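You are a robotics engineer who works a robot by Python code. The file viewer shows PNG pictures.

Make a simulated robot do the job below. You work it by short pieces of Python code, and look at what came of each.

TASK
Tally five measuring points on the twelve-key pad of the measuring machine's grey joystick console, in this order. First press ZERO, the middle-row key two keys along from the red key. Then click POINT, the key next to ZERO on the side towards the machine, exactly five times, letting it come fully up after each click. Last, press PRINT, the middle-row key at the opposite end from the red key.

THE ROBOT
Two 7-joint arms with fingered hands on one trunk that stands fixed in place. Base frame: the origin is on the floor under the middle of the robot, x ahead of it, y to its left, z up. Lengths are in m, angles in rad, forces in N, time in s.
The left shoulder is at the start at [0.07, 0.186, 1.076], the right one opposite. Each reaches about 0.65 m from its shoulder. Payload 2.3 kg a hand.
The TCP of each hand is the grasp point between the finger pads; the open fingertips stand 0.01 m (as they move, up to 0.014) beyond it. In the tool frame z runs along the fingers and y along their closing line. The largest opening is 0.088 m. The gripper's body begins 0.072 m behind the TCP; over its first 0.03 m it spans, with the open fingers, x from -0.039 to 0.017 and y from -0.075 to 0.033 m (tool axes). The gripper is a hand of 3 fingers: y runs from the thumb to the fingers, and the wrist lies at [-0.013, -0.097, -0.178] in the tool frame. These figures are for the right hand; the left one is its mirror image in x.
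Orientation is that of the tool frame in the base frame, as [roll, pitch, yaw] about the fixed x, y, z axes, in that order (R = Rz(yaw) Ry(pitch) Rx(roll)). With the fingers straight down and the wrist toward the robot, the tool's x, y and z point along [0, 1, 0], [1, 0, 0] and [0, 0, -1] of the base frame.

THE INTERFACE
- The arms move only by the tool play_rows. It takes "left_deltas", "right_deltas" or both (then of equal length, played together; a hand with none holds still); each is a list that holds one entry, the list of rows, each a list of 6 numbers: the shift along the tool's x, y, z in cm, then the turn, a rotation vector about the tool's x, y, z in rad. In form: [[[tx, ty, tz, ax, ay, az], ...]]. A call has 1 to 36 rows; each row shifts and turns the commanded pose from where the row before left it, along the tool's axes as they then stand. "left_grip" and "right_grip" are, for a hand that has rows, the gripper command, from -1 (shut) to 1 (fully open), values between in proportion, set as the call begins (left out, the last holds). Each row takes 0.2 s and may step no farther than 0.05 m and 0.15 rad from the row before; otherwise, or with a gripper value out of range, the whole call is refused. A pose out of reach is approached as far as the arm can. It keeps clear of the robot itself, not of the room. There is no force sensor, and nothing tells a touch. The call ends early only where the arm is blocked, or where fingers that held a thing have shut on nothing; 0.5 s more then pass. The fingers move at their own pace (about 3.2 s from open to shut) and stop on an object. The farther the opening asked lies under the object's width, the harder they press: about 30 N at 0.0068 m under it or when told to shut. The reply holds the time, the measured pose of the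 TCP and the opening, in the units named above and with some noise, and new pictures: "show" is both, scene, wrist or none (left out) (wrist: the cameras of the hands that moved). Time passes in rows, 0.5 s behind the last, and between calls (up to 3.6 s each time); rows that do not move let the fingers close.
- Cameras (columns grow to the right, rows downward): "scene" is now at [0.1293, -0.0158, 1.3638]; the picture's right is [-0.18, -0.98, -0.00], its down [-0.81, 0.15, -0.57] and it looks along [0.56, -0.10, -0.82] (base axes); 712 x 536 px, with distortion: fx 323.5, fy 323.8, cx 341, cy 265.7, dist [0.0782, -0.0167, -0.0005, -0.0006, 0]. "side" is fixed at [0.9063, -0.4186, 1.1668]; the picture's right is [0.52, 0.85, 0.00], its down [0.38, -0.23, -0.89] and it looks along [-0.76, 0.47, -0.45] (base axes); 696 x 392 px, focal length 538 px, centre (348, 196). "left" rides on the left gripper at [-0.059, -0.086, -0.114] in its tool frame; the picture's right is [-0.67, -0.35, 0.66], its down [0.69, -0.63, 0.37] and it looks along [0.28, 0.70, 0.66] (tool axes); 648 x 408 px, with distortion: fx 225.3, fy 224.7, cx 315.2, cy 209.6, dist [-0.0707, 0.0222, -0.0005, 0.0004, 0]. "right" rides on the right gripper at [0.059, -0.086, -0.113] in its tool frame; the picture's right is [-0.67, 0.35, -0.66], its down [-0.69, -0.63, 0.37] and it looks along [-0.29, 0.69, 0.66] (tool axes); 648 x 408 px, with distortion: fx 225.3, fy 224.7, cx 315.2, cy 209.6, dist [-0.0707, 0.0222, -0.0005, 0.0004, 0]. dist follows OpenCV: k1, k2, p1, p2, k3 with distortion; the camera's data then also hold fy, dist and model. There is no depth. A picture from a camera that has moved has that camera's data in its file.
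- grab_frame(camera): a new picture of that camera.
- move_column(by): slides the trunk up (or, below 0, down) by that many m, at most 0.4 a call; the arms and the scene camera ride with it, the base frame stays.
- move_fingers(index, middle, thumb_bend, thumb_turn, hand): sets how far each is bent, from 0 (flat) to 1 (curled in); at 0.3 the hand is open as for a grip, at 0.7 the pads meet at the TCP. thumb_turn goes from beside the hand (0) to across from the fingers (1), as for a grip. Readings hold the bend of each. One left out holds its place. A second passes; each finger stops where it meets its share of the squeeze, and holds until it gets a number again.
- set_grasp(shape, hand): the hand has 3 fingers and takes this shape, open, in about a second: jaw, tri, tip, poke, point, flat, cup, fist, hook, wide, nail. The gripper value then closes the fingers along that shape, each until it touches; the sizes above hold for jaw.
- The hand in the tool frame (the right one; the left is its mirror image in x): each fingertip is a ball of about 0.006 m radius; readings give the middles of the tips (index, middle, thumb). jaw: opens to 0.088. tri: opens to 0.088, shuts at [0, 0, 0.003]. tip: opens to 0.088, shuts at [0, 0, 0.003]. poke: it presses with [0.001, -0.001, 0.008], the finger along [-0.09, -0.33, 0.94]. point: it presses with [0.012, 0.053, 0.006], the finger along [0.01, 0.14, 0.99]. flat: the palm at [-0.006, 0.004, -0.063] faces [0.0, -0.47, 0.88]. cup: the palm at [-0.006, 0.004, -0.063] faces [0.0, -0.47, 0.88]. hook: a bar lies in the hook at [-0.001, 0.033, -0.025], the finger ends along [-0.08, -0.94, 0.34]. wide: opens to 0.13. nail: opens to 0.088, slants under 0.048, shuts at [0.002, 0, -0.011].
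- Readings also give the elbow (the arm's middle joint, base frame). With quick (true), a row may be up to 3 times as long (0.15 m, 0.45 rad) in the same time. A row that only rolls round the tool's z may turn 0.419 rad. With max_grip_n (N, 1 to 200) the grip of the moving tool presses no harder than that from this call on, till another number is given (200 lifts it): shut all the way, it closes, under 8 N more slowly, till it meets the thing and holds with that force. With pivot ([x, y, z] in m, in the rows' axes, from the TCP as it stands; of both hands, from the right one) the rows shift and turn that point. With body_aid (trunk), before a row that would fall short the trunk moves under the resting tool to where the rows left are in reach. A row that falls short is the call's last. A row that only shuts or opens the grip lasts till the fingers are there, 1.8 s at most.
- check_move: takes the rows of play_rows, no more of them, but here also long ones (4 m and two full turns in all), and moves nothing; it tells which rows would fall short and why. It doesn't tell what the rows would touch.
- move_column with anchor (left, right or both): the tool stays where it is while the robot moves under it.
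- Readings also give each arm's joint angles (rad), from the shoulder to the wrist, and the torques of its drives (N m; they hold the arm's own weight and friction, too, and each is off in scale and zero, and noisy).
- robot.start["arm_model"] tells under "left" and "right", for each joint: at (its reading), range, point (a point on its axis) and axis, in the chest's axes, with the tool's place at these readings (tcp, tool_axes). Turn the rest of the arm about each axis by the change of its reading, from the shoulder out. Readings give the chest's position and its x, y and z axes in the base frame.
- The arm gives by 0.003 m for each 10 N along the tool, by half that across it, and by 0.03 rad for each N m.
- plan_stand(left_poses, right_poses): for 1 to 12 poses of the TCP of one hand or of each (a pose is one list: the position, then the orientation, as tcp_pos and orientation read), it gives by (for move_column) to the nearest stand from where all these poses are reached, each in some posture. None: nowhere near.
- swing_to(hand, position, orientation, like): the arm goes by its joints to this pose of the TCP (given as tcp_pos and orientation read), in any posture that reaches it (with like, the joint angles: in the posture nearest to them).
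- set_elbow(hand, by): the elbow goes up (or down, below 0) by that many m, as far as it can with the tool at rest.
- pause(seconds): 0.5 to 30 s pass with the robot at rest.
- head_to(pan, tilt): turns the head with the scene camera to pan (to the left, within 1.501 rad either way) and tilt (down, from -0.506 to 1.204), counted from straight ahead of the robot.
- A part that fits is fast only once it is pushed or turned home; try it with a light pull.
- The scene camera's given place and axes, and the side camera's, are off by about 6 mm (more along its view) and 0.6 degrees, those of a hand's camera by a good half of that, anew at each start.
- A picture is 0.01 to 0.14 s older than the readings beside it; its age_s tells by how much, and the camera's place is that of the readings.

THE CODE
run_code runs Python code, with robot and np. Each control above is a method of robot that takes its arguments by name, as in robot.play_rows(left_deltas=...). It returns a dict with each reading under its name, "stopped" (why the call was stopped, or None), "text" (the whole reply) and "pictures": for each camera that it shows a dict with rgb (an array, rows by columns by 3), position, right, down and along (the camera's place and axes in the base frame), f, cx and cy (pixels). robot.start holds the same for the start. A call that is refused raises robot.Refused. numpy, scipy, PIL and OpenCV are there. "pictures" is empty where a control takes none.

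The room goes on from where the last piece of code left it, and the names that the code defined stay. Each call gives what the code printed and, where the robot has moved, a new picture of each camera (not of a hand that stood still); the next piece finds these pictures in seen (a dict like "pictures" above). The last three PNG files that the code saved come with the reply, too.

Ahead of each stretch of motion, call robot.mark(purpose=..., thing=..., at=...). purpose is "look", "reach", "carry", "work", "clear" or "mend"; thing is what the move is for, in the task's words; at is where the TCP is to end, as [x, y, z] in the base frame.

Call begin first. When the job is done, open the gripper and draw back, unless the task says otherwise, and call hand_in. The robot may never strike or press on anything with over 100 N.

Request:
begin()

```text
The code runs in /workdir/runs/start0.
time_s: 0.0
left_tcp_pos: [0.3939, 0.0196, 0.9729]
left_orientation: [-3.141, -0.001, 1.571]
left_grip_width: 0.0877
left_shape: jaw
left_bend: [0.3, 0.3, 0.3, 0.97]
left_fingertips: [[-0.0053, 0.0484, 0.0022], [0.009, 0.0496, 0.0026], [0.0005, -0.0506, 0.0006]]
left_joint angles: [2.574, 0.106, 0.857, 1.974, 1.691, 0.829, -1.452]
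left_joint torques: [4.49, 1.21, 1.44, -2.41, -0.26, -0.02, -0.04]
left_elbow: [0.2075, 0.1951, 1.2607]
right_tcp_pos: [0.3104, -0.3323, 0.9515]
right_orientation: [-3.14, -0.002, 1.571]
right_grip_width: 0.0875
right_shape: jaw
right_bend: [0.3, 0.3, 0.3, 0.97]
right_fingertips: [[0.0054, 0.0488, 0.0021], [-0.0085, 0.0505, 0.003], [0.0, -0.0495, 0.001]]
right_joint angles: [2.808, 0.026, -0.932, 2.325, -1.658, 0.723, 1.03]
right_joint torques: [3.09, -2.01, -0.59, -1.36, 0.26, 0.2, 0.0]
right_elbow: [0.1558, -0.2093, 1.2868]
trunk travel left (down, up): [-0.634, 0.206]
chest position: [0.0034, -0.0018, 1.0766]
chest axes: [[1.0, -0.0002, -0.0037], [0.0002, 1.0, 0.0015], [0.0037, -0.0015, 1.0]]
head pan, tilt: [-0.182, 0.958]
at 0 s; pictures: scene, right, left, side
```

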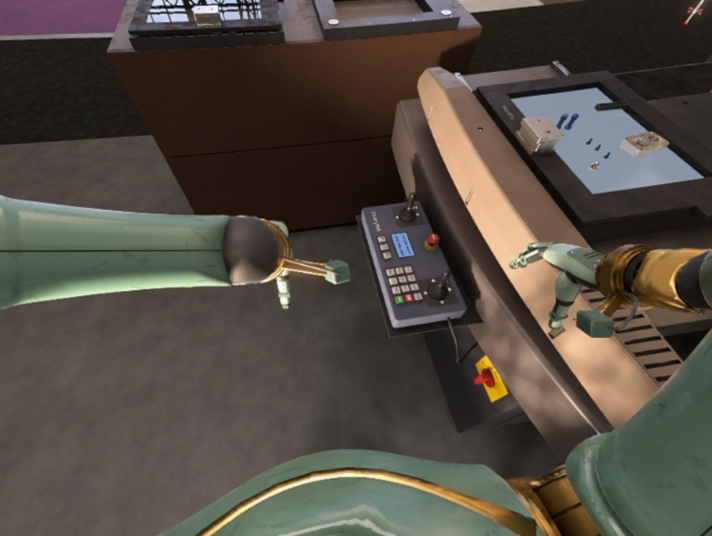

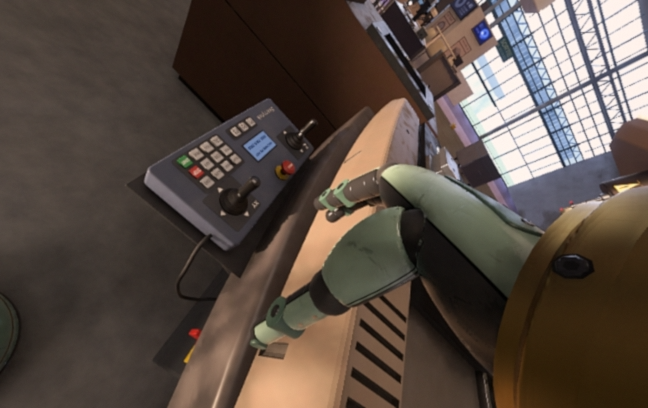

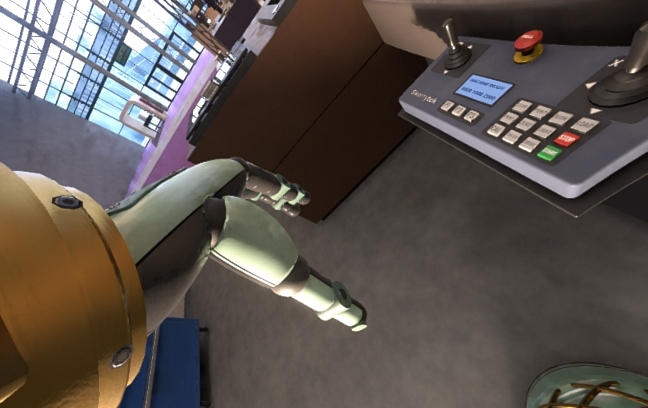

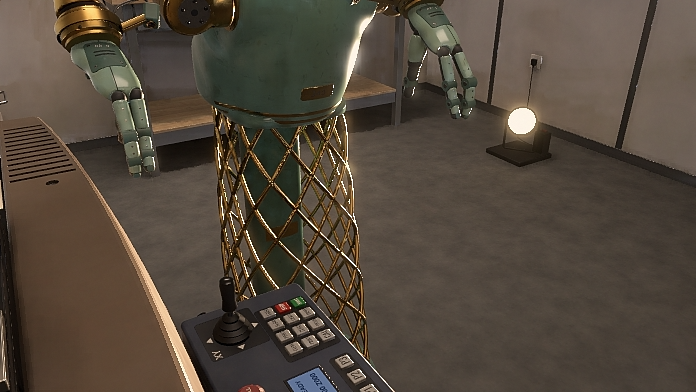

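```python
from PIL import Image
import cv2, json
S=robot.start
print(S.keys())
P=S['pictures']
for k,v in P.items():
    print(k,{a:(b if a!='rgb' else b.shape) for a,b in v.items()})
def crop(pic,box,s,name):
    im=Image.fromarray(pic['rgb']).crop(box); im=im.resize((im.width*s,im.height*s),Image.BICUBIC); im.save(name)
crop(P['scene'],(350,185,490,345),6,'a.png')
crop(P['left'],(450,60,620,190),6,'b.png')
crop(P['side'],(230,275,390,392),7,'c.png')
print(S['arm_model'])
```

```text
dict_keys(['stopped', 'text', 'time_s', 'left_tcp_pos', 'left_orientation', 'left_grip_width', 'left_shape', 'left_bend', 'left_fingertips', 'left_joint angles', 'left_joint torques', 'left_elbow', 'right_tcp_pos', 'right_orientation', 'right_grip_width', 'right_shape', 'right_bend', 'right_fingertips', 'right_joint angles', 'right_joint torques', 'right_elbow', 'trunk travel left (down, up)', 'chest position', 'chest axes', 'head pan, tilt', 'pictures', 'arm_model'])
scene {'position': array([ 0.1293, -0.0158,  1.3638]), 'right': array([-1.803e-01, -9.836e-01, -9.000e-04]), 'down': array([-0.8072,  0.1484, -0.5713]), 'along': array([ 0.5621, -0.1023, -0.8207]), 'f': 323.5, 'cx': 341.0, 'cy': 265.7, 'fy': 323.8, 'dist': array([ 0.0782, -0.0167, -0.0005, -0.0006,  0.    ]), 'model': 'radial', 'age_s': 0.055, 'rgb': (536, 712, 3)}
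right {'position': array([ 0.2244, -0.2711,  1.0632]), 'right': array([ 0.3487, -0.6705,  0.6548]), 'down': array([-0.6305, -0.6848, -0.3656]), 'along': array([ 0.6935, -0.2854, -0.6615]), 'f': 225.3, 'cx': 315.2, 'cy': 209.6, 'fy': 224.7, 'dist': array([-0.0707,  0.0222, -0.0005,  0.0004,  0.    ]), 'model': 'radial', 'age_s': 0.051, 'rgb': (408, 648, 3)}
left {'position': array([ 0.3103, -0.0393,  1.0851]), 'right': array([-0.3488, -0.6684, -0.6569]), 'down': array([-0.6295,  0.6863, -0.3642]), 'along': array([ 0.6943,  0.2866, -0.6602]), 'f': 225.3, 'cx': 315.2, 'cy': 209.6, 'fy': 224.7, 'dist': array([-0.0707,  0.0222, -0.0005,  0.0004,  0.    ]), 'model': 'radial', 'age_s': 0.047, 'rgb': (408, 648, 3)}
side {'position': array([ 0.9063, -0.4186,  1.1668]), 'right': array([0.5237, 0.8519, 0.    ]), 'down': array([ 0.3819, -0.2348, -0.8939]), 'along': array([-0.7615,  0.4681, -0.4484]), 'f': 538.5, 'cx': 348.0, 'cy': 196.0, 'age_s': 0.096, 'rgb': (392, 696, 3)}
{'left': {'at': [2.57488, 0.10577, 0.85713, 1.97449, 1.6907, 0.8299, -1.45142], 'range': [[-1.15192, 2.96706], [-0.40143, 2.56563], [-2.56563, 2.56563], [0.03491, 2.51327], [-2.86234, 2.86234], [-2.00713, 2.00713], [-3.00197, 3.00197]], 'point': [[0.066, 0.1339, -0.0002], [0.066, 0.1876, -0.0003], [0.1025, 0.1949, 0.0574], [0.2012, 0.1947, 0.1856], [0.2408, 0.1406, 0.1611], [0.2896, 0.0352, 0.0766], [0.3229, 0.0351, 0.0328]], 'axis': [[0.0, -1.0, 0.0015], [-0.8457, 0.0008, 0.5337], [-0.5308, -0.1069, -0.8408], [0.6025, 0.6502, -0.4629], [-0.3397, 0.7337, 0.5884], [0.7891, -0.1181, 0.6028], [-0.6069, 0.0015, 0.7948]], 'slides': [False, False, False, False, False, False, False], 'tcp': [0.3876, 0.0222, -0.1006], 'tool_axes': [[0.0001, 1.0, -0.0018], [1.0, -0.0001, 0.0064], [0.0064, -0.0018, -1.0]]}, 'right': {'at':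 [2.80876, 0.02601, -0.93218, 2.32495, -1.65789, 0.72222, 1.03027], 'range': [[-1.15192, 2.96706], [-0.40143, 2.56563], [-2.56563, 2.56563], [0.03491, 2.51327], [-2.86234, 2.86234], [-2.00713, 2.00713], [-3.00197, 3.00197]], 'point': [[0.066, -0.1305, 0.0002], [0.066, -0.1843, 0.0002], [0.0882, -0.186, 0.0652], [0.1528, -0.2084, 0.2118], [0.1795, -0.2599, 0.1702], [0.2061, -0.3415, 0.0551], [0.2395, -0.3416, 0.0114]], 'axis': [[0.0, -1.0, 0.0015], [0.9463, -0.0005, -0.3232], [0.323, -0.0245, 0.9461], [0.7648, 0.5956, -0.2457], [0.1851, -0.5684, -0.8017], [0.6813, -0.5137, 0.5215], [0.607, -0.0017, -0.7947]], 'slides': [False, False, False, False, False, False, False], 'tcp': [0.3041, -0.3292, -0.1221], 'tool_axes': [[0.0002, 1.0, -0.002], [1.0, -0.0002, 0.0065], [0.0065, -0.002, -1.0]]}}
at 0 s; pictures: a.png, b.png, c.png
```

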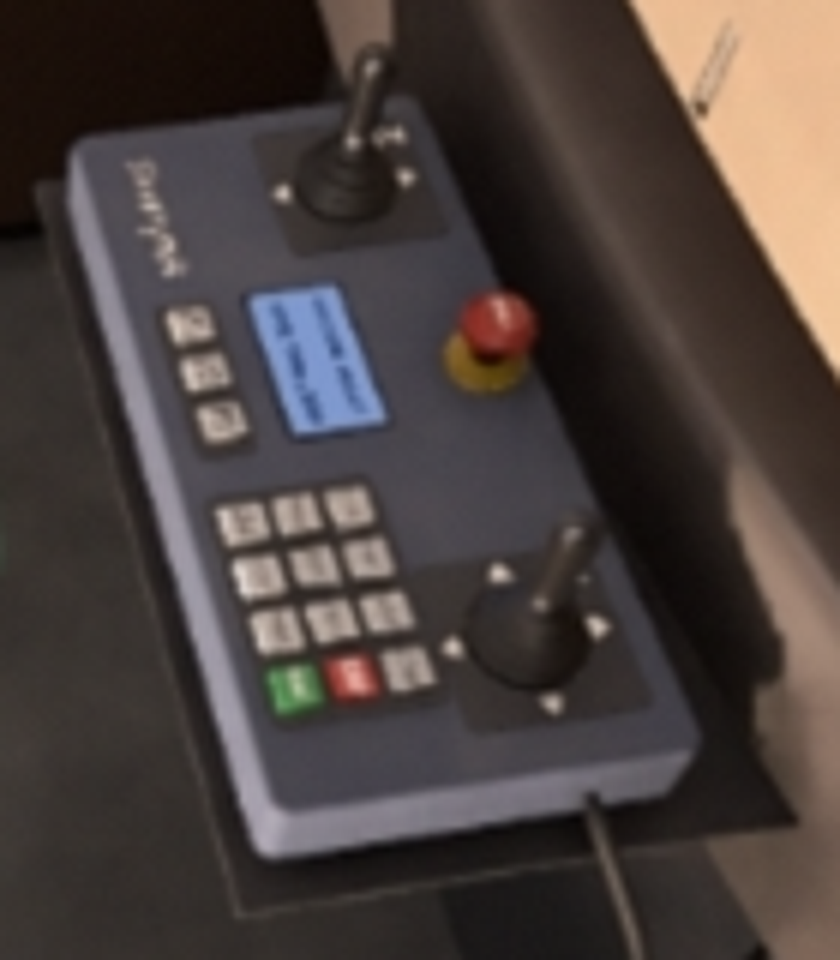

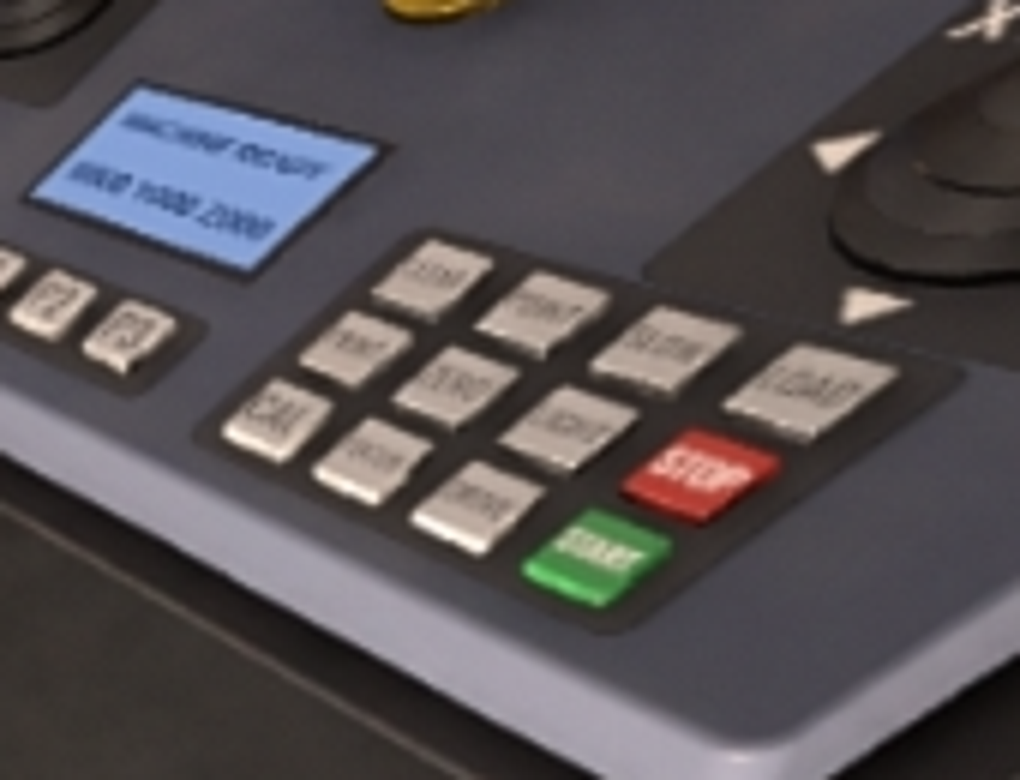

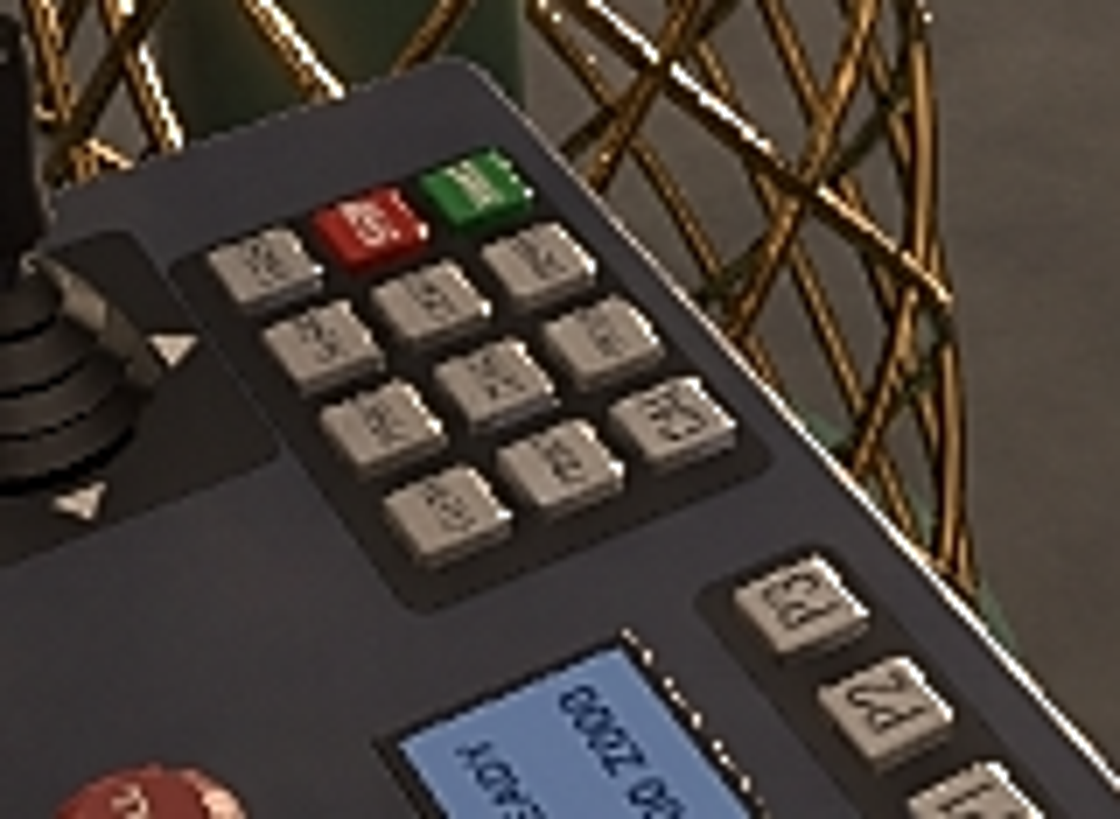

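```python
def avg(cam,n=6):
    ps=[]
    for i in range(n):
        r=robot.grab_frame(camera=cam); ps.append(r['pictures'][cam])
    p=dict(ps[-1]); p['rgb']=np.mean([q['rgb'].astype(float) for q in ps],0).round().astype(np.uint8)
    for k in ('position','right','down','along'): p[k]=np.mean([q[k] for q in ps],0)
    return p,r
A={}
for c in ('scene','side','left','right'):
    A[c],r=avg(c)
    print(c,A[c]['position'],r.get('time_s'))
print(r['text'])
crop(A['right'],(165,120,265,200),10,'a.png')
crop(A['scene'],(378,258,428,312),18,'b.png')
crop(A['left'],(475,90,610,170),8,'c.png')
```

```text
scene [ 0.1293 -0.0158  1.3638] None
side [ 0.9063 -0.4186  1.1668] None
left [ 0.3103 -0.0393  1.0851] None
right [ 0.2244 -0.2711  1.0632] None
taken
at 0 s; pictures: a.png, b.png, c.png
```

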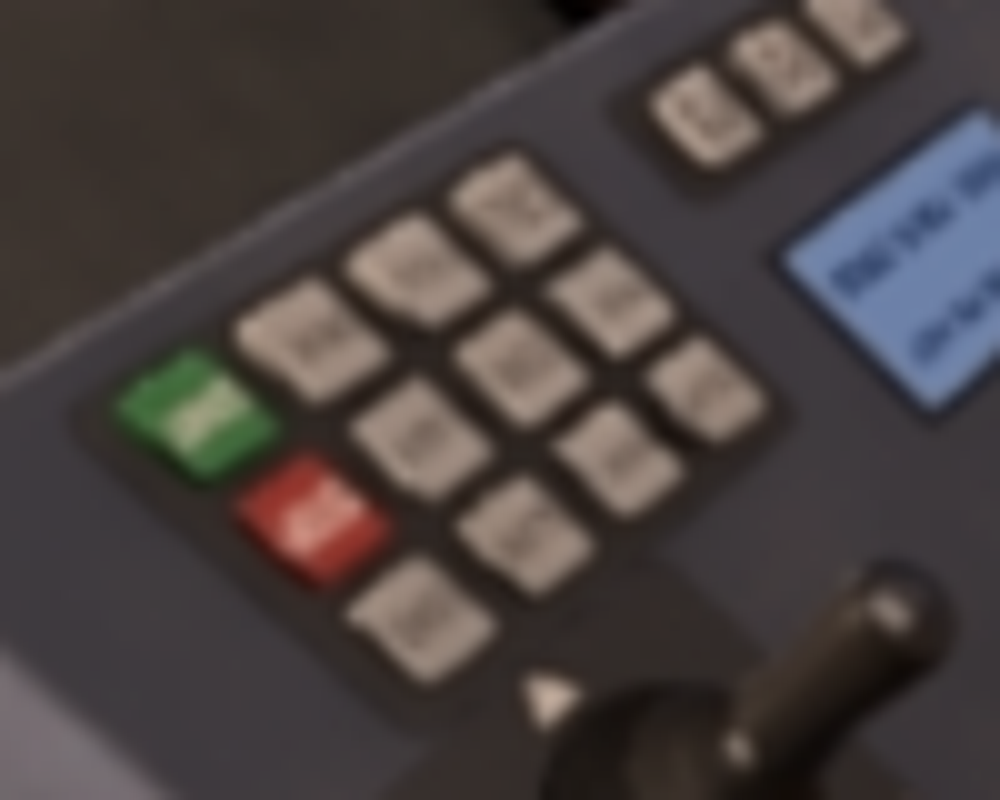

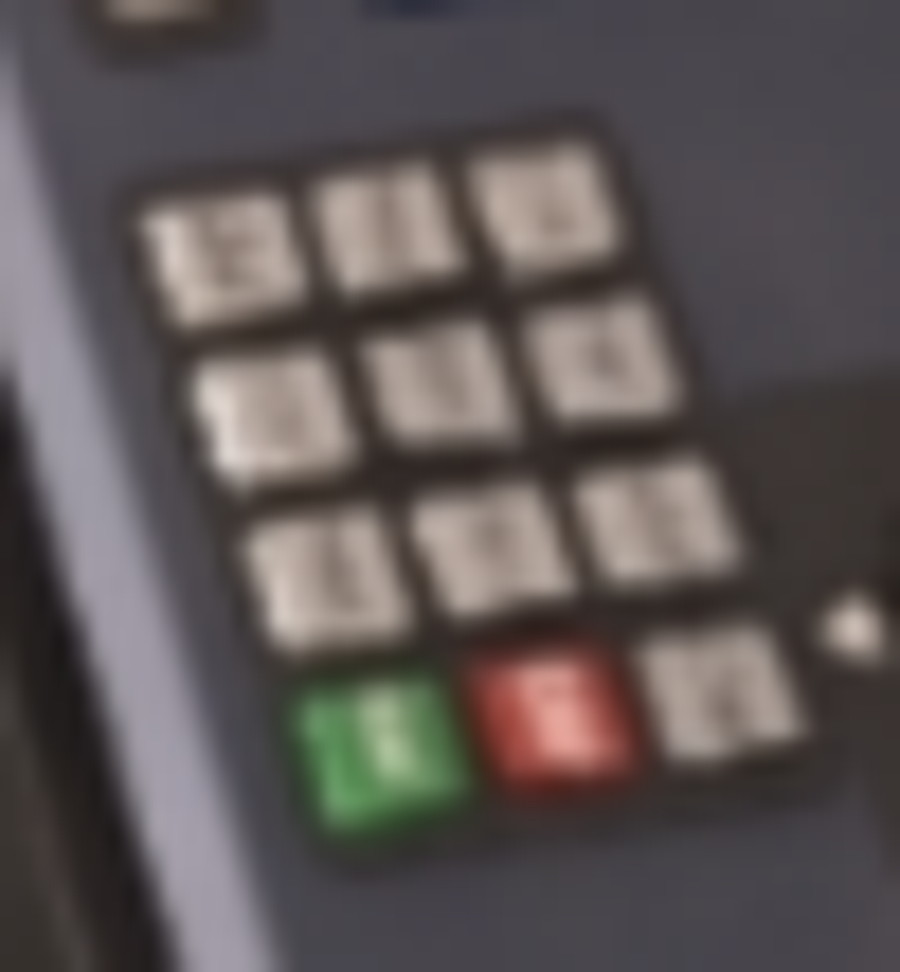

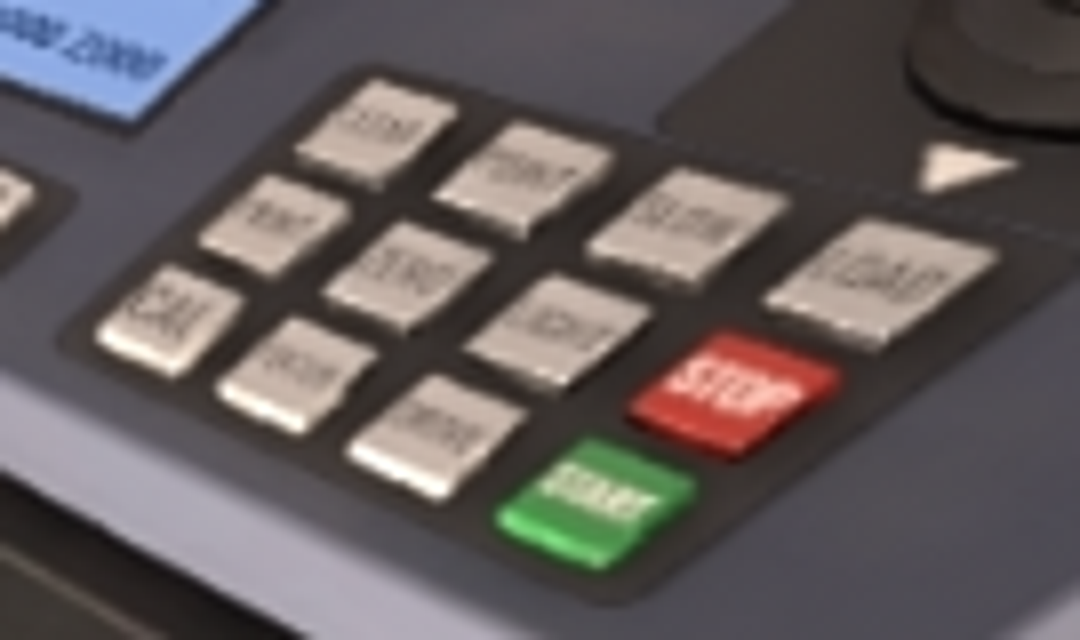

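```python
from scipy.spatial.transform import Rotation as Ro
from scipy.optimize import least_squares
np.set_printoptions(precision=4,suppress=True,linewidth=150)
def camR(p):
    M=np.array([p['right'],p['down'],p['along']]).T
    u,s,vt=np.linalg.svd(M); return u@vt
def proj(p,X,d=None):
    X=np.atleast_2d(X); R=camR(p); t=np.array(p['position'])
    if d is not None:
        t=t+R@d[:3]; R=R@Ro.from_rotvec(d[3:]).as_matrix()
    Y=(X-t)@R; x=Y[:,0]/Y[:,2]; y=Y[:,1]/Y[:,2]
    k1,k2,p1,p2,k3=p.get('dist',np.zeros(5)); r2=x*x+y*y
    g=1+k1*r2+k2*r2**2+k3*r2**3
    xd=x*g+2*p1*x*y+p2*(r2+2*x*x); yd=y*g+p1*(r2+2*y*y)+2*p2*x*y
    return np.c_[p['f']*xd+p['cx'],p.get('fy',p['f'])*yd+p['cy']]
def ray(p,uv,d=None):
    K=np.array([[p['f'],0,p['cx']],[0,p.get('fy',p['f']),p['cy']],[0,0,1]])
    n=cv2.undistortPointsIter(np.array(uv,float).reshape(1,1,2),K,np.array(p.get('dist',np.zeros(5)),float),None,None,(3,100,1e-9)).ravel()
    R=camR(p); t=np.array(p['position'])
    if d is not None:
        t=t+R@d[:3]; R=R@Ro.from_rotvec(d[3:]).as_matrix()
    v=R@np.r_[n,1]; return t,v/np.linalg.norm(v)
def tri(rs):
    Am=sum(np.eye(3)-np.outer(v,v) for t,v in rs); b=sum((np.eye(3)-np.outer(v,v))@t for t,v in rs)
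    X=np.linalg.solve(Am,b); return X,[np.linalg.norm(np.cross(X-t,v)) for t,v in rs]
def px(l,o,s): return np.array(l,float)/s+np.array(o)-0.5
obs={
'right':px([(198,412),(313,338),(418,268),(515,208),(316,520),(424,438),(521,367),(611,302),(422,620),(526,535),(619,458),(707,388)],(165,120),10),
'scene':px([(385,748),(332,578),(277,413),(226,256),(553,720),(494,548),(441,383),(387,228),(722,693),(657,522),(603,360),(546,205)],(378,258),18),
'left':px([(600,497),(440,430),(298,369),(171,314),(735,390),(560,328),(408,272),(275,221),(881,279),(688,223),(526,174),(377,128)],(475,90),8),
'side':px([(476,183),(538,258),(601,333),(672,415),(371,222),(430,298),(493,376),(560,458),(264,263),(321,340),(381,420),(447,508)],(230,275),7)}
for i in range(12):
    X,e=tri([ray(A[c],obs[c][i]) for c in obs]); X2,e2=tri([ray(A[c],obs[c][i]) for c in ('left','right')])
    print(i,X,np.array(e),X2,np.array(e2))
cams=list(obs)
def grid(q):
    R=Ro.from_rotvec(q[3:6]).as_matrix()
    return np.array([q[:3]+R@np.array([(c-2)*q[6],-(r-1)*q[7],0]) for r in range(3) for c in range(4)]),R
sig={c:(np.array([.004,.004,.006,.007,.007,.007])*(1 if c in('scene','side') else .55)) for c in cams}
def res(z):
    G,_=grid(z[:8]); o=[]
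    for j,c in enumerate(cams):
        d=z[8+6*j:14+6*j]
        o+= [((proj(A[c],G,d)-obs[c])/.3).ravel(), d/sig[c]]
    return np.concatenate(o)
z0=np.r_[tri([ray(A[c],obs[c][6]) for c in obs])[0],0,0,0,.02,.02,np.zeros(24)]
sol=least_squares(res,z0,x_scale=.01); z=sol.x
G,Rk=grid(z[:8]); print(z[:8],sol.cost); print(G); print(Rk); print(z[8:].reshape(4,6))
print(np.sqrt(np.diag(np.linalg.inv(sol.jac.T@sol.jac)))[:8])
```

```text
0 [ 0.4275 -0.1936  0.7642] [0.0104 0.0058 0.0047 0.0029] [ 0.4218 -0.1915  0.7697] [0.0071 0.0071]
1 [ 0.4508 -0.1937  0.7639] [0.0105 0.0058 0.0047 0.0029] [ 0.4446 -0.1914  0.7695] [0.0071 0.0071]
2 [ 0.4739 -0.1936  0.7643] [0.0105 0.006  0.0046 0.0032] [ 0.4672 -0.1912  0.77  ] [0.007 0.007]
3 [ 0.4972 -0.1937  0.7641] [0.0105 0.0059 0.0047 0.003 ] [ 0.4901 -0.1913  0.7697] [0.0071 0.0071]
4 [ 0.4278 -0.214   0.7639] [0.0101 0.0057 0.0045 0.0023] [ 0.4226 -0.212   0.7683] [0.0069 0.0069]
5 [ 0.4513 -0.214   0.764 ] [0.0101 0.0059 0.0045 0.0027] [ 0.4453 -0.2116  0.7689] [0.0068 0.0068]
6 [ 0.4743 -0.2141  0.7642] [0.0105 0.0062 0.0044 0.0026] [ 0.4679 -0.2115  0.769 ] [0.007 0.007]
7 [ 0.4972 -0.214   0.7644] [0.0105 0.0061 0.0046 0.0026] [ 0.4902 -0.2115  0.7695] [0.007 0.007]
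8 [ 0.4279 -0.2341  0.7635] [0.0103 0.0059 0.0045 0.0021] [ 0.4225 -0.2316  0.768 ] [0.007 0.007]
9 [ 0.4514 -0.234   0.7638] [0.0101 0.0059 0.0045 0.0023] [ 0.4455 -0.2314  0.7684] [0.0069 0.0069]
10 [ 0.4743 -0.2341  0.7642] [0.0101 0.006  0.0042 0.0024] [ 0.4678 -0.2312  0.7691] [0.0066 0.0066]
11 [ 0.4978 -0.2341  0.7642] [0.0098 0.0056 0.0043 0.0024] [ 0.4911 -0.2311  0.7692] [0.0066 0.0066]
[ 0.4707 -0.2137  0.7651  0.0036  0.     -0.0002  0.0231  0.02  ] 18.85917131047869
[[ 0.4246 -0.1937  0.7652]
 [ 0.4477 -0.1937  0.7652]
 [ 0.4707 -0.1937  0.7652]
 [ 0.4938 -0.1937  0.7652]
 [ 0.4246 -0.2137  0.7651]
 [ 0.4477 -0.2137  0.7651]
 [ 0.4707 -0.2137  0.7651]
 [ 0.4938 -0.2137  0.7651]
 [ 0.4246 -0.2337  0.765 ]
 [ 0.4477 -0.2338  0.765 ]
 [ 0.4707 -0.2338  0.765 ]
 [ 0.4938 -0.2338  0.765 ]]
[[ 1.      0.0002  0.    ]
 [-0.0002  1.     -0.0036]
 [-0.      0.0036  1.    ]]
[[ 0.0035 -0.0015  0.006   0.0001  0.0056  0.0035]
 [ 0.0013  0.0028  0.0014 -0.0078  0.0005  0.0005]
 [ 0.0008  0.004  -0.0013 -0.0045  0.0018  0.0029]
 [ 0.0007 -0.0038 -0.002   0.0021  0.     -0.0002]]
[0.0023 0.0018 0.0031 0.0068 0.0056 0.0033 0.0002 0.0002]
at 0 s; pictures: none, as the robot has not moved
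```

```python
D={c:z[8+6*j:14+6*j] for j,c in enumerate(cams)}
from PIL import ImageDraw
def Rt(o): return Ro.from_euler('xyz',o).as_matrix()
def tips(r,h): return np.array(r[h+'_tcp_pos'])+np.array(r[h+'_fingertips'])@Rt(r[h+'_orientation']).T
def cropm(pic,box,s,pts=None,d=None,rad=None):
    im=Image.fromarray(pic['rgb']).crop(box); im=im.resize((im.width*s,im.height*s),Image.BICUBIC)
    if pts is not None:
        dr=ImageDraw.Draw(im)
        for X,uv in zip(np.atleast_2d(pts),proj(pic,pts,d)):
            u,v=(uv+.5-np.array(box[:2]))*s
            dr.ellipse((u-2,v-2,u+2,v+2),fill=(255,0,255))
            if rad:
                w=X-pic['position']; w/=np.linalg.norm(w); a=np.cross(w,[0,0,1]); a/=np.linalg.norm(a); b=np.cross(w,a)
                c=np.array([X+rad*(a*np.cos(t)+b*np.sin(t)) for t in np.linspace(0,6.283,30)])
                dr.line([tuple(q) for q in (proj(pic,c,d)+.5-np.array(box[:2]))*s],fill=(255,255,0))
    return im
def tile(ims,name):
    W=sum(i.width for i in ims);H=max(i.height for i in ims);o=Image.new('RGB',(W,H));x=0
    for i in ims:o.paste(i,(x,0));x+=i.width
    o.save(name)
T=np.r_[tips(S,'left'),tips(S,'right')]
tile([cropm(A['side'],(105,120,185,200),8,T,D['side'],.006),cropm(A['side'],(395,60,485,140),8,T,D['side'],.006)],'a.png')
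tile([cropm(A['scene'],(495,235,585,345),7,T,D['scene'],.006),cropm(A['scene'],(255,210,315,320),7,T,D['scene'],.006)],'b.png')
tile([cropm(A['right'],(235,170,365,360),4,T[3:],D['right'],.006),cropm(A['left'],(260,160,390,350),4,T[:3],D['left'],.006)],'c.png')
def TT(**k): return tri([ray(A[c],uv,D[c]) for c,uv in k.items()])
print('joy top',TT(scene=(446,273),right=(254,181),side=(227,281)))
print('estop',TT(scene=(433,238),right=(289,167),left=(529,39)))
print('joy2',TT(scene=(412,194),right=(314,122),left=(448,22)))
```

```text
joy top (array([ 0.4311, -0.2793,  0.8303]), [np.float64(0.0004500661583880727), np.float64(0.00018508665081341468), np.float64(0.0006088348994199627)])
estop (array([ 0.5518, -0.3073,  0.7857]), [np.float64(0.00023823138940954675), np.float64(0.001087659184394263), np.float64(0.0012085436248609775)])
joy2 (array([ 0.6518, -0.2813,  0.8311]), [np.float64(0.0010750941596146854), np.float64(0.0002872381636373554), np.float64(0.0009531216721599011)])
at 0 s; pictures: a.png, b.png, c.png
```

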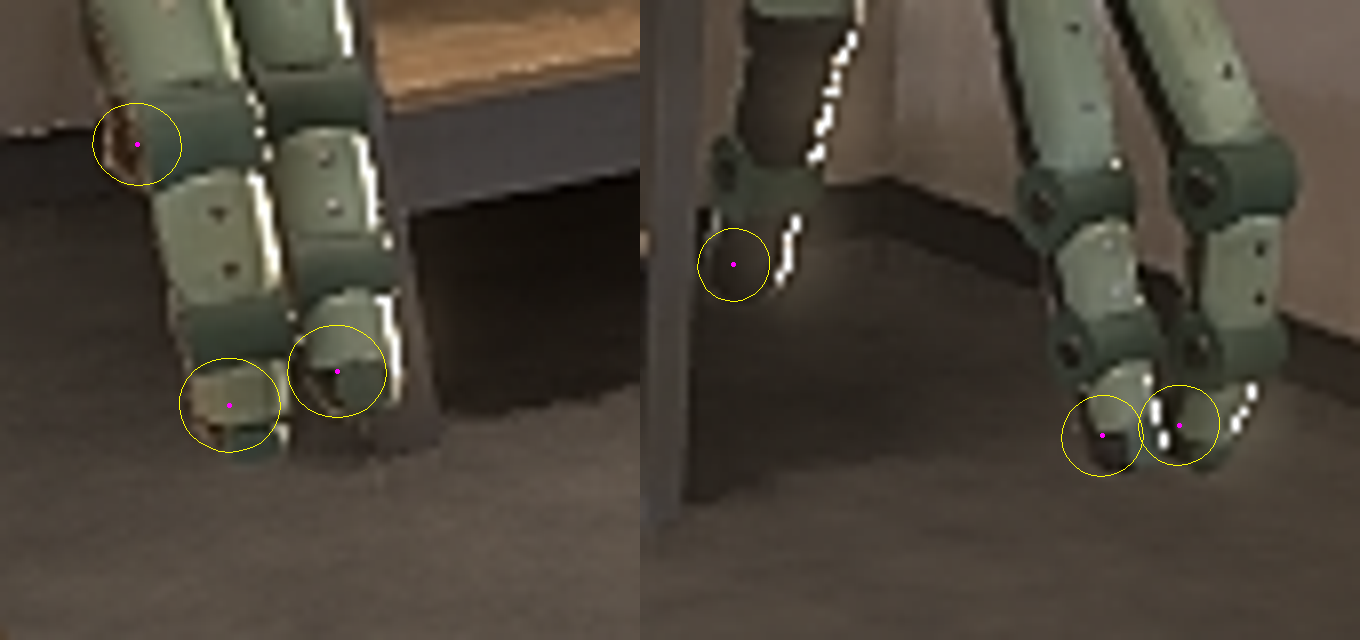

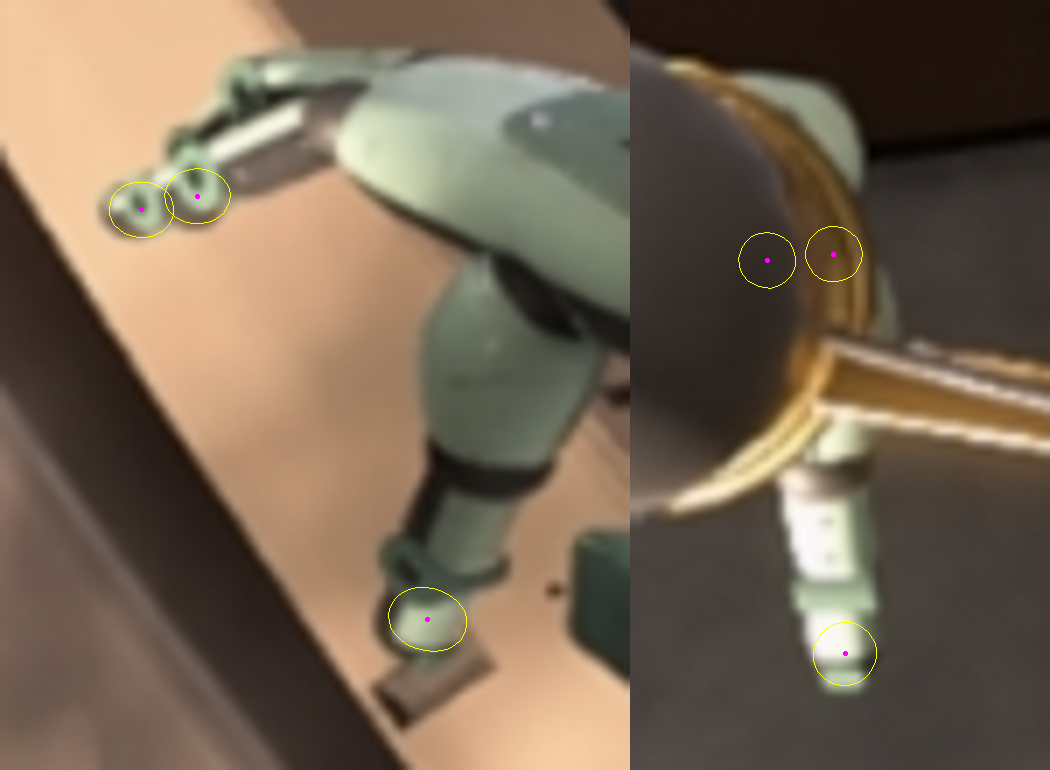

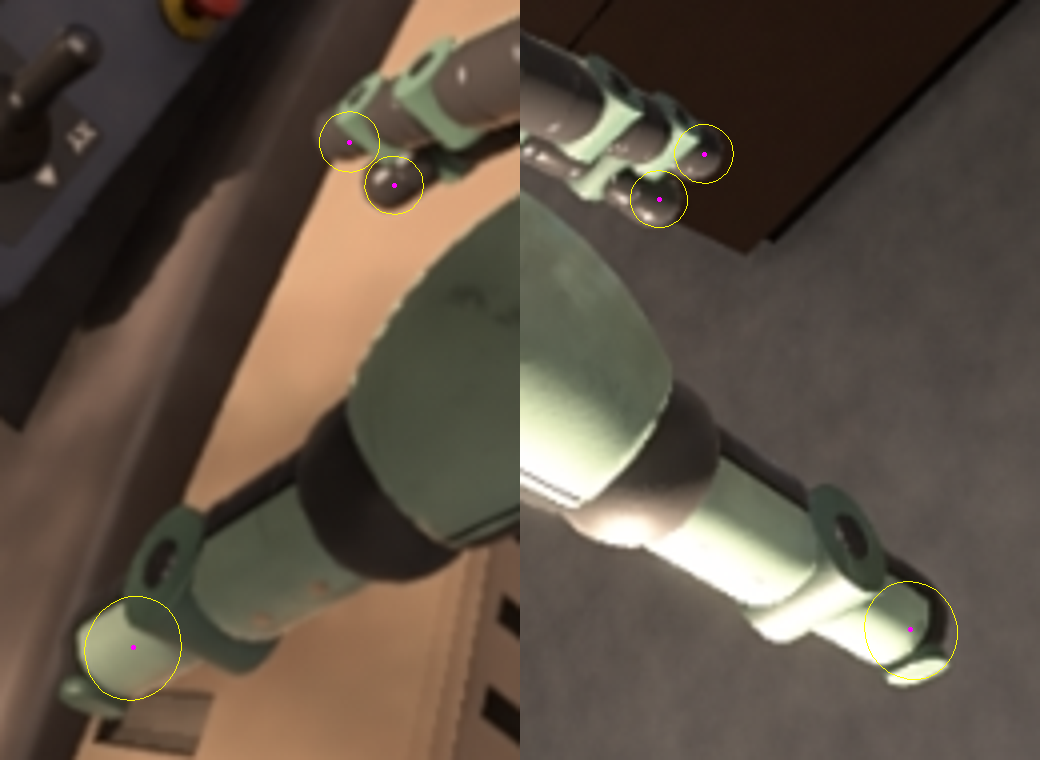

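```python
print('square on cover',TT(scene=(557,333),right=(273.5,350),side=(53,183)))
def onz(c,uv,zz):
    t,v=ray(A[c],uv,D[c]); return t+v*(zz-t[2])/v[2]
zc=TT(scene=(557,333),right=(273.5,350),side=(53,183))[0][2]
for uv in [(613,428),(545,345),(495,283),(460,200),(430,130)]: print(uv,onz('scene',uv,zc))
def Rtool(yaw,tilt=0):
    R0=np.array([[0,1,0],[1,0,0],[0,0,-1.]]).T
    return Ro.from_euler('z',yaw).as_matrix()@R0@Ro.from_euler('x',-tilt).as_matrix()
def rows_from(p0,R0,poses):
    out=[]
    for p,R in poses:
        out.append([*(R0.T@(p-p0)*100),*Ro.from_matrix(R0.T@R).as_rotvec()]); p0,R0=p,R
    return [[float(x) for x in r] for r in out]
p0=np.array(S['right_tcp_pos']);R0=Rt(S['right_orientation'])
tipo=np.array([.001,-.001,.008])
for yaw in (0,-.3,-.5,-.8):
  for tilt in (0,.2):
    R=Rtool(yaw,tilt)
    ps=[(np.array([.42,-.22,.92]),R)]+[(G[i]-R@tipo+[0,0,h],R) for i,h in ((6,.03),(6,-.004),(10,-.004),(7,-.004))]
    r=robot.check_move(right_deltas=[rows_from(p0,R0,ps)])
    print(yaw,tilt,R@np.array([-.09,-.33,.94]),'joy in tool',R.T@(np.array([.431,-.279,.83])-ps[3][0]),r['text'])
```

```text
square on cover (array([ 0.2645, -0.3882,  0.8951]), [np.float64(0.01618136780253564), np.float64(0.014303828919378165), np.float64(0.030290575060624138)])
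(613, 428) [ 0.1381 -0.364   0.8951]
(545, 345) [ 0.2497 -0.3413  0.8951]
(495, 283) [ 0.3608 -0.319   0.8951]
(460, 200) [ 0.5544 -0.3367  0.8951]
(430, 130) [ 0.7883 -0.3541  0.8951]
0 0 [-0.33 -0.09 -0.94] joy in tool [-0.0442 -0.0407 -0.061 ] every row is in reach
right fingertips at the last pose, as now bent (base frame): [[0.544, -0.209, 0.767], [0.545, -0.223, 0.766], [0.445, -0.214, 0.768]]
0 0.2 [-0.1367 -0.09   -0.9868] joy in tool [-0.0442 -0.0262 -0.0675] every row is in reach
right fingertips at the last pose, as now bent (base frame): [[0.542, -0.209, 0.777], [0.543, -0.223, 0.776], [0.444, -0.214, 0.758]]
-0.3 0 [-0.3419  0.0115 -0.94  ] joy in tool [-0.054  -0.0256 -0.061 ] right hand would fall short: row 2 (row 2: the arm would meet the robot's body; short by 0.116 m and 0.0 rad; another posture of the arm reaches the last pose; with body_aid the robot looks for a place from which the rows are in reach)
right fingertips at the last pose, as now bent (base frame): [[0.543, -0.224, 0.767], [0.54, -0.238, 0.766], [0.447, -0.199, 0.768]]
-0.3 0.2 [-0.1572 -0.0456 -0.9868] joy in tool [-0.054  -0.0114 -0.0645] right hand would fall short: row 1 (row 1: the arm would meet the robot's body; short by 0.04 m and 0.087 rad; another posture of the arm reaches the last pose; with body_aid the robot looks for a place from which the rows are in reach)
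right fingertips at the last pose, as now bent (base frame): [[0.541, -0.223, 0.777], [0.538, -0.237, 0.776], [0.446, -0.199, 0.758]]
-0.5 0 [-0.3328  0.0792 -0.94  ] joy in tool [-0.0577 -0.0142 -0.061 ] every row is in reach
right fingertips at the last pose, as now bent (base frame): [[0.539, -0.233, 0.767], [0.534, -0.246, 0.766], [0.45, -0.19, 0.768]]
-0.5 0.2 [-0.1631 -0.0135 -0.9868] joy in tool [-0.0577 -0.0002 -0.0622] right hand would fall short: row 1 (row 1: the arm would meet the robot's body; short by 0.049 m and 0.175 rad; another posture of the arm reaches the last pose; with body_aid the robot looks for a place from which the rows are in reach)
right fingertips at the last pose, as now bent (base frame): [[0.538, -0.232, 0.777], [0.532, -0.245, 0.776], [0.45, -0.19, 0.758]]
-0.8 0 [-0.2945  0.174  -0.94  ] joy in tool [-0.059   0.0038 -0.061 ] right hand would fall short: row 1 (row 1: the arm would meet the robot's body; short by 0.035 m and 0.175 rad; another posture of the arm reaches the last pose; with body_aid the robot looks for a place from which the rows are in reach)
right fingertips at the last pose, as now bent (base frame): [[0.531, -0.246, 0.767], [0.522, -0.257, 0.766], [0.459, -0.178, 0.768]]
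-0.8 0.2 [-0.1598  0.0353 -0.9868] joy in tool [-0.059   0.0174 -0.0587] right hand would fall short: row 1 (row 1: the arm would meet the robot's body; short by 0.088 m and 0.454 rad; another posture of the arm reaches the last pose; with body_aid the robot looks for a place from which the rows are in reach)
right fingertips at the last pose, as now bent (base frame): [[0.53, -0.244, 0.777], [0.521, -0.255, 0.776], [0.459, -0.178, 0.758]]
at 0 s; pictures: scene, side
```

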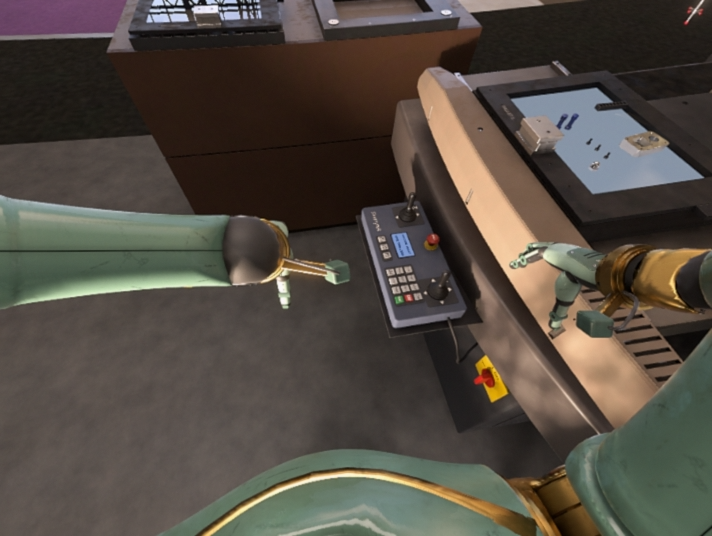

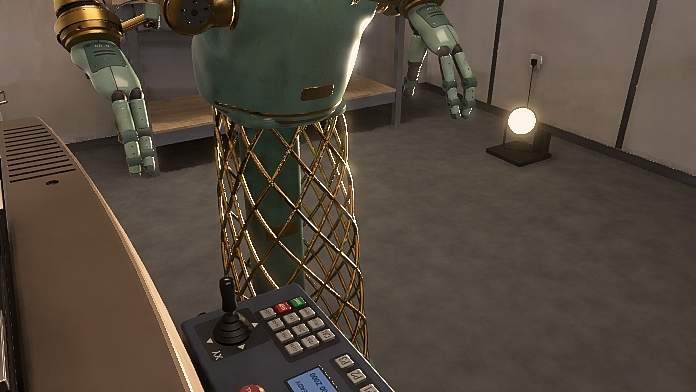

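```python
print('square on cover',TT(scene=(557,333),right=(273.5,350)))
zc=TT(scene=(557,333),right=(273.5,350))[0][2]
for uv in [(613,428),(545,345),(495,283),(460,200),(430,130)]: print(uv,onz('scene',uv,zc))
for uv in [(35,117),(90,190),(150,285),(200,388)]: print('side',uv,onz('side',uv,zc))
def bez(P,n):
    from math import comb
    P=np.array(P);m=len(P)-1
    s=np.linspace(0,1,n+1)[1:]; s=s*s*(3-2*s)
    return s,[sum(comb(m,k)*(1-t)**(m-k)*t**k*P[k] for k in range(m+1)) for t in s]
def slerp(R0,R1,t): return R0@Ro.from_rotvec(Ro.from_matrix(R0.T@R1).as_rotvec()*t).as_matrix()
def approach(p0,R0,R,h=.025,n=12):
    p1=G[6]-R@tipo+[0,0,h]
    s,ps=bez([p0,[.42,-.225,.95],p1+[0,0,.1],p1],n)
    return [(p,slerp(R0,R,t)) for t,p in zip(s,ps)]
for yaw in (0,-.2,-.35,-.5,-.7):
  for tilt in (0,.1,.2):
    R=Rtool(yaw,tilt)
    ps=approach(p0,R0,R)+[(G[i]-R@tipo+[0,0,h],R) for i,h in ((6,-.005),(6,.012),(10,.012),(10,-.005),(10,.012),(7,.012),(7,-.005),(7,.04),(7,.08))]
    r=robot.check_move(right_deltas=[rows_from(p0,R0,ps)])
    print(yaw,tilt,r['text'].split('\n')[0])
```

```text
square on cover (array([ 0.2733, -0.3903,  0.8652]), [np.float64(0.000777225090338571), np.float64(0.0007772250903385041)])
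(613, 428) [ 0.1388 -0.3863  0.8652]
(545, 345) [ 0.2575 -0.3621  0.8652]
(495, 283) [ 0.3758 -0.3385  0.8652]
(460, 200) [ 0.5818 -0.3572  0.8652]
(430, 130) [ 0.8308 -0.3758  0.8652]
side (35, 117) [-0.1822 -0.4106  0.8652]
side (90, 190) [ 0.1939 -0.3739  0.8652]
side (150, 285) [ 0.4478 -0.358   0.8652]
side (200, 388) [ 0.5989 -0.3577  0.8652]
0 0 every row is in reach
0 0.1 every row is in reach
0 0.2 every row is in reach
-0.2 0 every row is in reach
-0.2 0.1 every row is in reach
-0.2 0.2 every row is in reach
-0.35 0 every row is in reach
-0.35 0.1 every row is in reach
-0.35 0.2 right hand would fall short: row 7 (row 7: the arm would meet the robot's body; short by 0.008 m and 0.017 rad; another posture of the arm reaches the last pose; with body_aid the robot looks for a place from which the rows are in reach)
-0.5 0 right hand would fall short: row 10 (row 10: the arm would meet the robot's body; short by 0.021 m and 0.035 rad; another posture of the arm reaches the last pose; with body_aid the robot looks for a place from which the rows are in reach)
-0.5 0.1 right hand would fall short: row 7 (row 7: the arm would meet the robot's body; short by 0.025 m and 0.052 rad; another posture of the arm reaches the last pose; with body_aid the robot looks for a place from which the rows are in reach)
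-0.5 0.2 right hand would fall short: row 6 (row 6: the arm would meet the robot's body; short by 0.018 m and 0.035 rad; another posture of the arm reaches the last pose; with body_aid the robot looks for a place from which the rows are in reach)
-0.7 0 right hand would fall short: row 8 (row 8: the arm would meet the robot's body; short by 0.027 m and 0.087 rad; another posture of the arm reaches the last pose; with body_aid the robot looks for a place from which the rows are in reach)
-0.7 0.1 right hand would fall short: row 6 (row 6: the arm would meet the robot's body; short by 0.021 m and 0.052 rad; another posture of the arm reaches the last pose; with body_aid the robot looks for a place from which the rows are in reach)
-0.7 0.2 right hand would fall short: row 5 (row 5: the arm would meet the robot's body; short by 0.01 m and 0.017 rad; another posture of the arm reaches the last pose; with body_aid the robot looks for a place from which the rows are in reach)
at 0 s; pictures: scene, side
```

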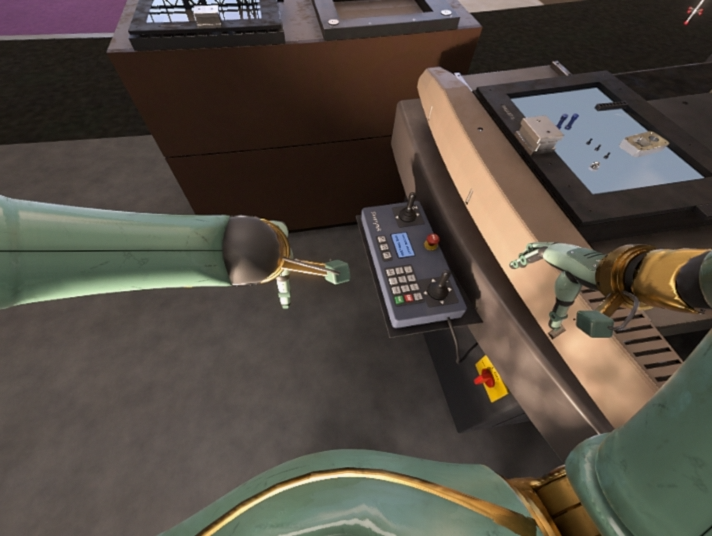

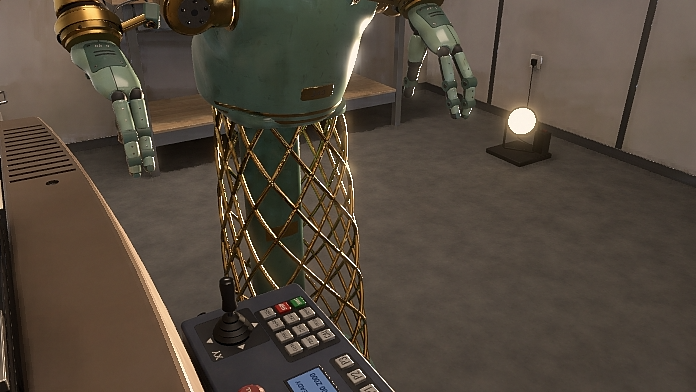

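```python
RP=Rtool(-.25,.1)
ph=G[6]-RP@tipo+[0,0,.022]
robot.mark(purpose='reach',thing='ZERO key',at=[float(x) for x in ph])
r=robot.set_grasp(shape='poke',hand='right')
print(r['text'])
B={c:avg(c,3)[0] for c in ('side','scene','right')}
T=tips(r,'right')
tile([cropm(B['side'],(70,50,190,200),5,T,D['side'],.006),cropm(B['scene'],(495,225,615,345),6,T,D['scene'],.006)],'a.png')
cropm(B['right'],(200,130,480,370),3,T,D['right'],.006).save('b.png')
```

```text
time_s: 1.6
left_tcp_pos: [0.3943, 0.0198, 0.973]
left_orientation: [-3.141, -0.001, 1.571]
left_grip_width: 0.0877
left_shape: jaw
left_bend: [0.3, 0.3, 0.3, 0.97]
left_fingertips: [[-0.0053, 0.0484, 0.0022], [0.009, 0.0496, 0.0026], [0.0005, -0.0506, 0.0006]]
left_joint angles: [2.573, 0.106, 0.857, 1.97, 1.693, 0.831, -1.456]
left_joint torques: [4.29, 1.14, 1.46, -2.46, -0.27, -0.03, -0.07]
left_elbow: [0.2075, 0.1951, 1.2607]
right_tcp_pos: [0.3108, -0.3321, 0.9512]
right_orientation: [-3.14, -0.002, 1.571]
right_grip_width: 0.0001
right_shape: poke
right_bend: [0.67, 0.89, 1.0, 0.96]
right_fingertips: [[0.0011, 0.0061, 0.0044], [-0.0077, -0.0031, -0.034], [0.0075, 0.0022, -0.0327]]
right_joint angles: [2.806, 0.026, -0.93, 2.323, -1.658, 0.723, 1.031]
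right_joint torques: [2.93, -2.03, -0.57, -1.55, 0.23, 0.13, 0.02]
right_elbow: [0.159, -0.2113, 1.2857]
trunk travel left (down, up): [-0.634, 0.206]
chest position: [0.0033, -0.0018, 1.0766]
chest axes: [[1.0, 0.0, -0.0037], [0.0, 1.0, 0.0015], [0.0037, -0.0015, 1.0]]
head pan, tilt: [-0.182, 0.958]
at 2 s; pictures: scene, right, side, a.png, b.png
```

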